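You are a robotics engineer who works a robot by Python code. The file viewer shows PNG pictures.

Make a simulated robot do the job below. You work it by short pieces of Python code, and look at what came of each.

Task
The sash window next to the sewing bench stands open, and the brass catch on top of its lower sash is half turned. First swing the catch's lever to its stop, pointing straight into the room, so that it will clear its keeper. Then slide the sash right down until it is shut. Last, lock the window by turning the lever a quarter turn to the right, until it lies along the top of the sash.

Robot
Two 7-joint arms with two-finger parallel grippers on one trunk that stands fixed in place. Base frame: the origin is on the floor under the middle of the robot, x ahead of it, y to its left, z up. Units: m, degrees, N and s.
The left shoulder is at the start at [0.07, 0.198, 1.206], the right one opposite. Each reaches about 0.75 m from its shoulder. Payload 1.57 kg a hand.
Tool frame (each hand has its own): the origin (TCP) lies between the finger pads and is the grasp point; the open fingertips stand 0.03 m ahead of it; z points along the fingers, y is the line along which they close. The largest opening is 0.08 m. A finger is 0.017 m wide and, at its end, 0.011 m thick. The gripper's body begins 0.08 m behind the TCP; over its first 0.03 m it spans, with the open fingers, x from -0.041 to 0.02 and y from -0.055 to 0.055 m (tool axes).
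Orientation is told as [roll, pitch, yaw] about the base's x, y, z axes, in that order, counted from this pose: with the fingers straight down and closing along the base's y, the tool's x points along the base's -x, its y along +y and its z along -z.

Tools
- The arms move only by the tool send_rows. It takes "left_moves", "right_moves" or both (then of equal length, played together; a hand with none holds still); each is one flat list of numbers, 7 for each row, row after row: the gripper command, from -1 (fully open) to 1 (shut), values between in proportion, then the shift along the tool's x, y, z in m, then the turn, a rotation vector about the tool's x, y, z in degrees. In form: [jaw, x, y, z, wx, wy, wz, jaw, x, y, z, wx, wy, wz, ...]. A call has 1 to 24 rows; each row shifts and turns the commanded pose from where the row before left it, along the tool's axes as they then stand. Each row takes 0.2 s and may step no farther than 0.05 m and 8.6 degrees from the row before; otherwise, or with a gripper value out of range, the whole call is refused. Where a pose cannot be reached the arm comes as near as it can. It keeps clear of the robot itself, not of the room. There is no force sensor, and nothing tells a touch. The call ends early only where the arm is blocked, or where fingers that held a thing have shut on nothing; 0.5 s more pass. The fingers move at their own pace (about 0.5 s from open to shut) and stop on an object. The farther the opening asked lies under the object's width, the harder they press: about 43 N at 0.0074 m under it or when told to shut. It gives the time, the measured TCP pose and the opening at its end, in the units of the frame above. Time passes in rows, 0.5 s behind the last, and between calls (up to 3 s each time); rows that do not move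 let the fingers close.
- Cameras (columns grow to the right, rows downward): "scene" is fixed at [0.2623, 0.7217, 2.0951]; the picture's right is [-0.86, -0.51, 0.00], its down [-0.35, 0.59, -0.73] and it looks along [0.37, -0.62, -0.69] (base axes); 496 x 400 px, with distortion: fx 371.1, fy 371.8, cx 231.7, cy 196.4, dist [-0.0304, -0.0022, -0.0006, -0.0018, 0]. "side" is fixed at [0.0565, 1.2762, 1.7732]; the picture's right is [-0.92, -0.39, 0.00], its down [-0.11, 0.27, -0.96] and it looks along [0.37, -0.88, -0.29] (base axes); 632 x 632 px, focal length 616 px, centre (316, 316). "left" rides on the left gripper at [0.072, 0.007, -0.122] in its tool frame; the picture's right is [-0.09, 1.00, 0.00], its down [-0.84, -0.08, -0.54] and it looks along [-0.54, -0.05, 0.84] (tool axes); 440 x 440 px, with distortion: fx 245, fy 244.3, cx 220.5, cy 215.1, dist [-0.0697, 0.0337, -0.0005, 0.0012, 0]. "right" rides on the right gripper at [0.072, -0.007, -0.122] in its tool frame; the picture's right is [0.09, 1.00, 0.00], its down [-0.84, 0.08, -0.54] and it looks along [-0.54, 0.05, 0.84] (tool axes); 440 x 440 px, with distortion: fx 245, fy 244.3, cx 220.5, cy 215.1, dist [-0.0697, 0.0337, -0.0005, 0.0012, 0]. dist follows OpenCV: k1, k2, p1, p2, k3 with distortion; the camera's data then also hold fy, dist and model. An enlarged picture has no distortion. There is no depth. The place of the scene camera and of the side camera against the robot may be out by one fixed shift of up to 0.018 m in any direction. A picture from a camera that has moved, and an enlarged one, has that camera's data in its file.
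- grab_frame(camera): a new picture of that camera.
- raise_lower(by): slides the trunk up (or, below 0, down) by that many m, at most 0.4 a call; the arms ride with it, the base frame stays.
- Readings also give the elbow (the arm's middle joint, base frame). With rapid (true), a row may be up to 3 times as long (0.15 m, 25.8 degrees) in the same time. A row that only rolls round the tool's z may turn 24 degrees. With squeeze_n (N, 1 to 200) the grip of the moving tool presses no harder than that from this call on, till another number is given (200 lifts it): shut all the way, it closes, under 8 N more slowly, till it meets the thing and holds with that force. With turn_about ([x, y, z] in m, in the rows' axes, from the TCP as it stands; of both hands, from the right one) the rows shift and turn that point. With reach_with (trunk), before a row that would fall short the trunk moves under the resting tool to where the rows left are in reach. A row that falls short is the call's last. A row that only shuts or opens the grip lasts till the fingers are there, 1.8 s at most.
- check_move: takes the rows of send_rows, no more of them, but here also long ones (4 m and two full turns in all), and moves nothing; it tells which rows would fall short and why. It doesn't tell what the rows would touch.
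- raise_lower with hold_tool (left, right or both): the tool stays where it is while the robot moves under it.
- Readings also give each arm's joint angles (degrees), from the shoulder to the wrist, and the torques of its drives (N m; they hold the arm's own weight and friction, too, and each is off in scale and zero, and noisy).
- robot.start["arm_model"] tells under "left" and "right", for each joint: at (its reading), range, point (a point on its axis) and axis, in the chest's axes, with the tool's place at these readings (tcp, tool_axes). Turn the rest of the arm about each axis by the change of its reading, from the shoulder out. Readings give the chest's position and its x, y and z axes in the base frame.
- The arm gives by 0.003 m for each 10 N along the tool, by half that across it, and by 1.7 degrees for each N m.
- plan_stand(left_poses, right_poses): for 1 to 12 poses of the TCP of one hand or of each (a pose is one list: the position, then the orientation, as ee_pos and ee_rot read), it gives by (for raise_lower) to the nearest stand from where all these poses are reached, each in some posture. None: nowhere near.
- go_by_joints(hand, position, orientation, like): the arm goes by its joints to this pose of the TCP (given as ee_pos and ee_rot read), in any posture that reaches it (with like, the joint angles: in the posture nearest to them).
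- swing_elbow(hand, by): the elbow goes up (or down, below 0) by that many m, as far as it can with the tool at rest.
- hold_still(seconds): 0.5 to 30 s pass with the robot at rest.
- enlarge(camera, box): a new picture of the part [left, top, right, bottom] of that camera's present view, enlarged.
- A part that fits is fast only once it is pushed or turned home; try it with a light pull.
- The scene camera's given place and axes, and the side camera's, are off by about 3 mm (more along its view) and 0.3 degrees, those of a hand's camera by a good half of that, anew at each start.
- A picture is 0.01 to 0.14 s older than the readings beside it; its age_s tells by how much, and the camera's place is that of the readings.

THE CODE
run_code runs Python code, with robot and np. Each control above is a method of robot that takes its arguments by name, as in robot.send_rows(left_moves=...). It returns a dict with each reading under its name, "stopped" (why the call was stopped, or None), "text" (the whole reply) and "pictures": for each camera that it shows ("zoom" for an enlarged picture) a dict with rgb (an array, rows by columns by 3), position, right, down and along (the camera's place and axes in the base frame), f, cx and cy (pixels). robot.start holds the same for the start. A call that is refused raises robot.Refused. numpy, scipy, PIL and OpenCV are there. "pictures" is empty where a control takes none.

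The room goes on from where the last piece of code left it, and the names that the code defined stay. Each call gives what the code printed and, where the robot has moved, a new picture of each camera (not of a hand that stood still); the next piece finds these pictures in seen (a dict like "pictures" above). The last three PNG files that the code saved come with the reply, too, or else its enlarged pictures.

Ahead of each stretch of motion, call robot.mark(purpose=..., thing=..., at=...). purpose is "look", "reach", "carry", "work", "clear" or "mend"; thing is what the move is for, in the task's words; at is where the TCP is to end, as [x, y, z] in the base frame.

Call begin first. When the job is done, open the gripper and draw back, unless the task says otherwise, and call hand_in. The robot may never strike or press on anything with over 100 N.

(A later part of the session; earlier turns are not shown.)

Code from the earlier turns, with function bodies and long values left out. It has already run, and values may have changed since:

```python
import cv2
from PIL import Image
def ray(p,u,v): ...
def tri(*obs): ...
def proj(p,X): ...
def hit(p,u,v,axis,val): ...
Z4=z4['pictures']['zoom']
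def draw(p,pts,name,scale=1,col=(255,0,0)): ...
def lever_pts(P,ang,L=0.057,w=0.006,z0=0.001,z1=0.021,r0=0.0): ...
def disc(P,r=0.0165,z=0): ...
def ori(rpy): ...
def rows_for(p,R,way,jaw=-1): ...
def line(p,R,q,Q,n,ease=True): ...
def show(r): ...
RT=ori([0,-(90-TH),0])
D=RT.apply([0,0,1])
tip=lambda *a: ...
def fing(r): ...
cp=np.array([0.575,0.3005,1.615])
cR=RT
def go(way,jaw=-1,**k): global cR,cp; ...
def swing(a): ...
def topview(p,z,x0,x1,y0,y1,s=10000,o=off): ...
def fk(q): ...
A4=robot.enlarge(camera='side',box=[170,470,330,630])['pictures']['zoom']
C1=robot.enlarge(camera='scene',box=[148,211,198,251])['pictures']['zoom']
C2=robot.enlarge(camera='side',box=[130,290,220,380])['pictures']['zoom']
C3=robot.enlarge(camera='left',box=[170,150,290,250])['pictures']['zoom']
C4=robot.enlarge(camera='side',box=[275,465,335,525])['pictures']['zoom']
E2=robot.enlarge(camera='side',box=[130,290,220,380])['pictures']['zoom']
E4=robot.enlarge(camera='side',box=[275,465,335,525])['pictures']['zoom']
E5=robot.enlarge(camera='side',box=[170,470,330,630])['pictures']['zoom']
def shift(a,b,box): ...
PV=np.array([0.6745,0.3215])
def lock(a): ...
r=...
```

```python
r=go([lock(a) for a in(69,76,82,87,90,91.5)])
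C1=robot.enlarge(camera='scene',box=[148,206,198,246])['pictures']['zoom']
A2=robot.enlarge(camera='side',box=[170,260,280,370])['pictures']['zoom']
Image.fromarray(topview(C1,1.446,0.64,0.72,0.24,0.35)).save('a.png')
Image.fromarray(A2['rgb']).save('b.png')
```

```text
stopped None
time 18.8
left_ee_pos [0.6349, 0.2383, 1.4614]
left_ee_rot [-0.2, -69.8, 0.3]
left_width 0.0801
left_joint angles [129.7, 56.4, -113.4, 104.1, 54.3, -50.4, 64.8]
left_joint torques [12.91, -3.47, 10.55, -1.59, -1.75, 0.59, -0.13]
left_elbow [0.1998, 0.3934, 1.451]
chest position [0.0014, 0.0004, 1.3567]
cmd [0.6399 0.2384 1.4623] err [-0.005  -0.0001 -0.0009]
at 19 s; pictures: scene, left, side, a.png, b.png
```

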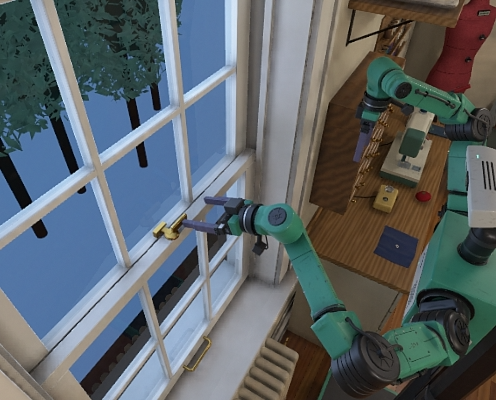

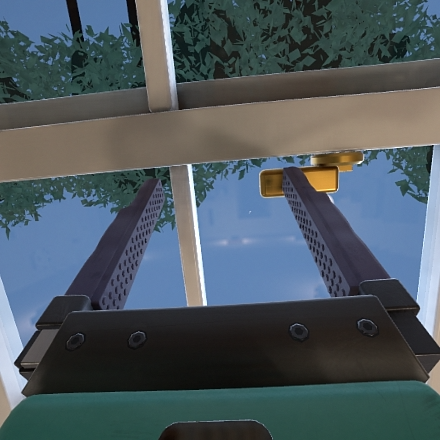

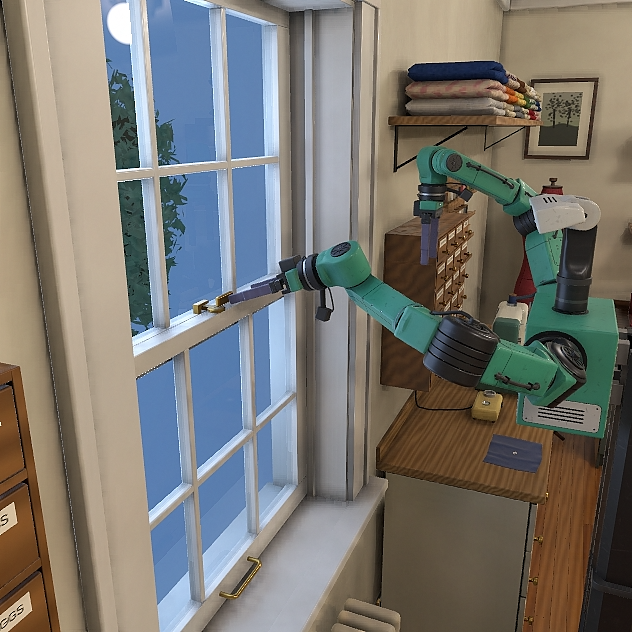

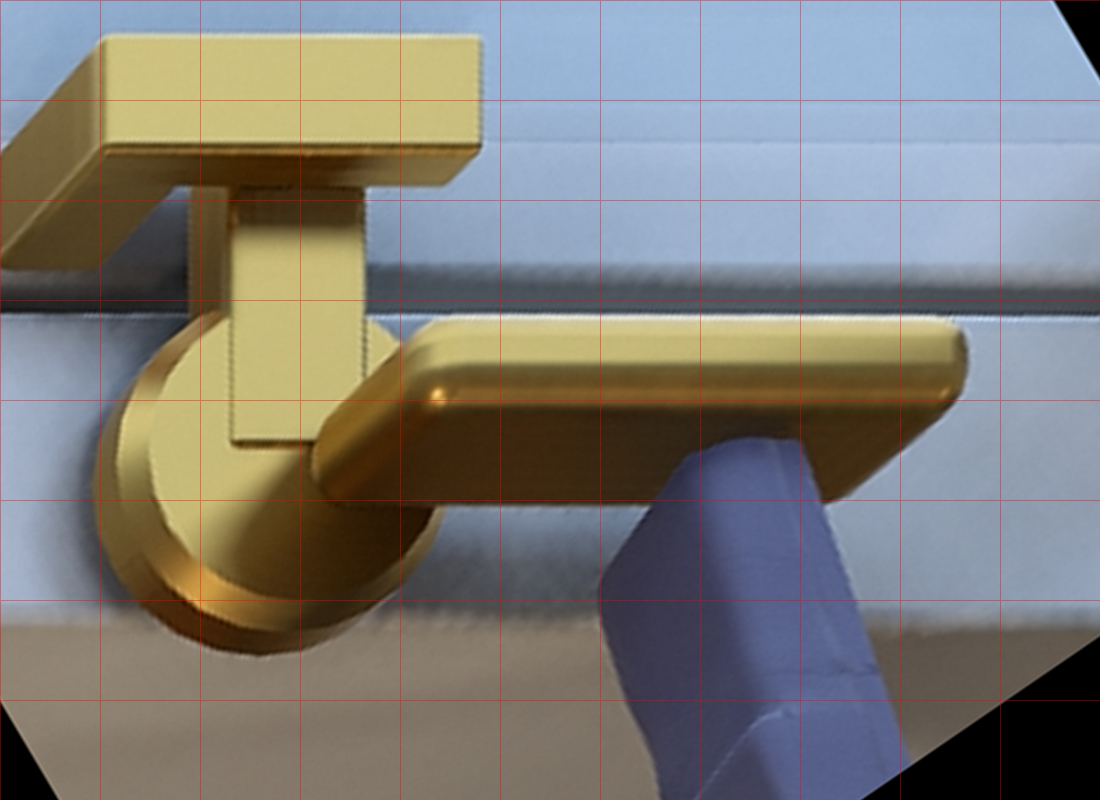

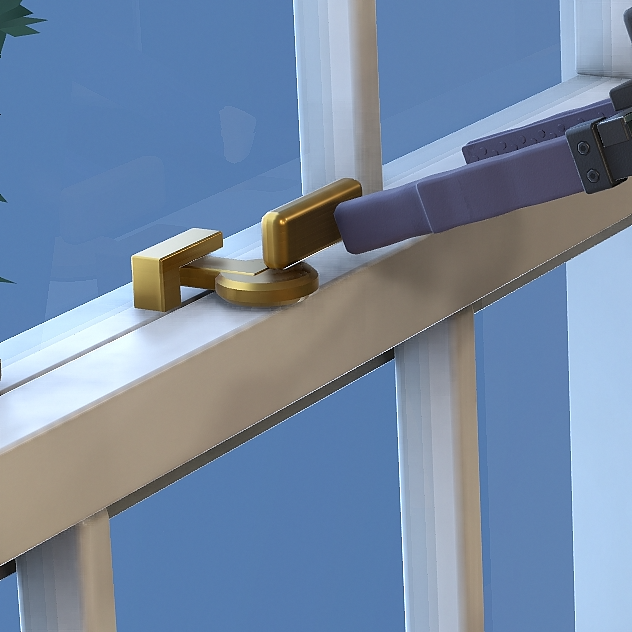

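```python
end=cp-0.11*D
way=line(cp,cR,end,RT,6)
c=robot.check_move(left_moves=rows_for(cp,cR,way))['text'];print(c)
if 'every row' in c:
    robot.mark(purpose='clear',thing="the catch's lever",at=[float(x) for x in end])
    r=go(way)
C1=robot.enlarge(camera='scene',box=[148,206,198,246])['pictures']['zoom']
E6=robot.enlarge(camera='side',box=[170,470,330,630])['pictures']['zoom']
print('sash shift px',shift(E5,E6,(180,320,380,530)))
Image.fromarray(topview(C1,1.446,0.64,0.72,0.24,0.35)).save('a.png')
```

```text
every row is in reach
stopped None
time 20.5
left_ee_pos [0.5359, 0.2389, 1.4997]
left_ee_rot [0.0, -70.0, -0.2]
left_width 0.0802
left_joint angles [141.4, 69.6, -108.9, 124.2, 62.0, -64.8, 62.1]
left_joint torques [8.73, -4.61, 8.54, -1.2, -1.21, 0.28, 0.0]
left_elbow [0.1465, 0.4228, 1.4372]
chest position [0.003, 0.0006, 1.3565]
cmd [0.5366 0.2384 1.4999] err [-0.0007  0.0005 -0.0002]
sash shift px [0.02301055 0.00440494]
at 21 s; pictures: scene, left, side, a.png
```

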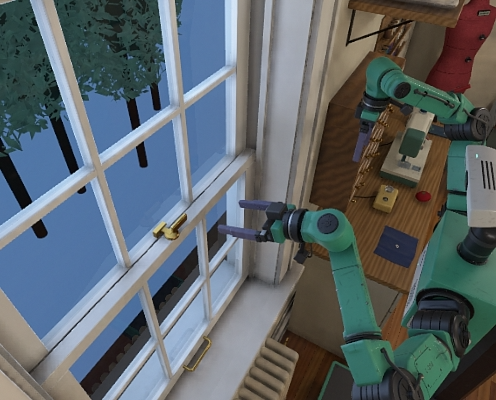

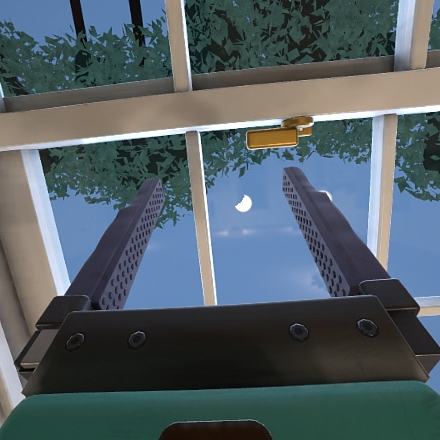

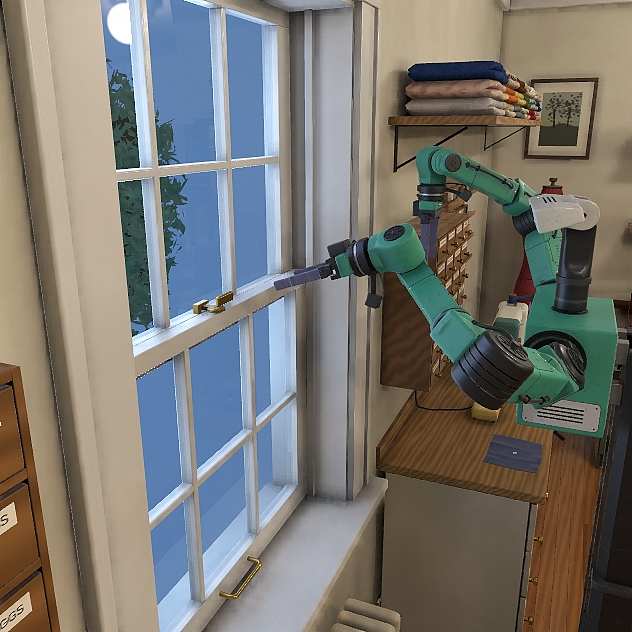

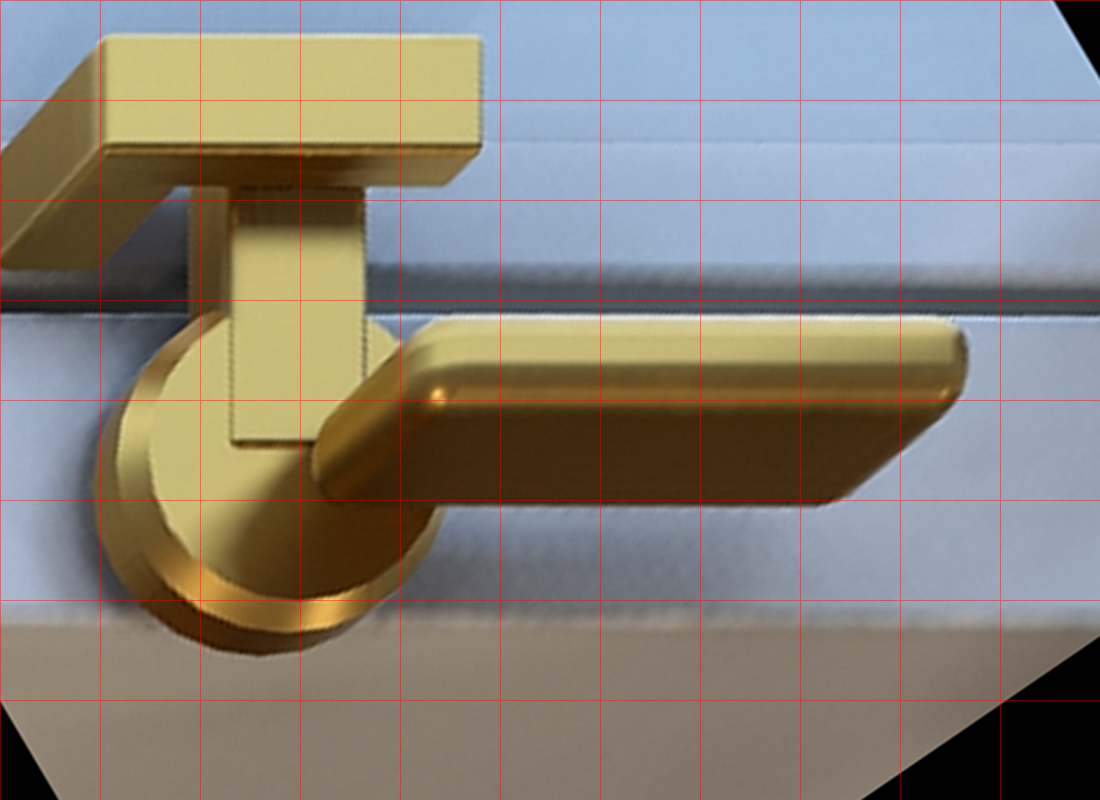

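Request:
hand_in()

```text
Handed in.
```

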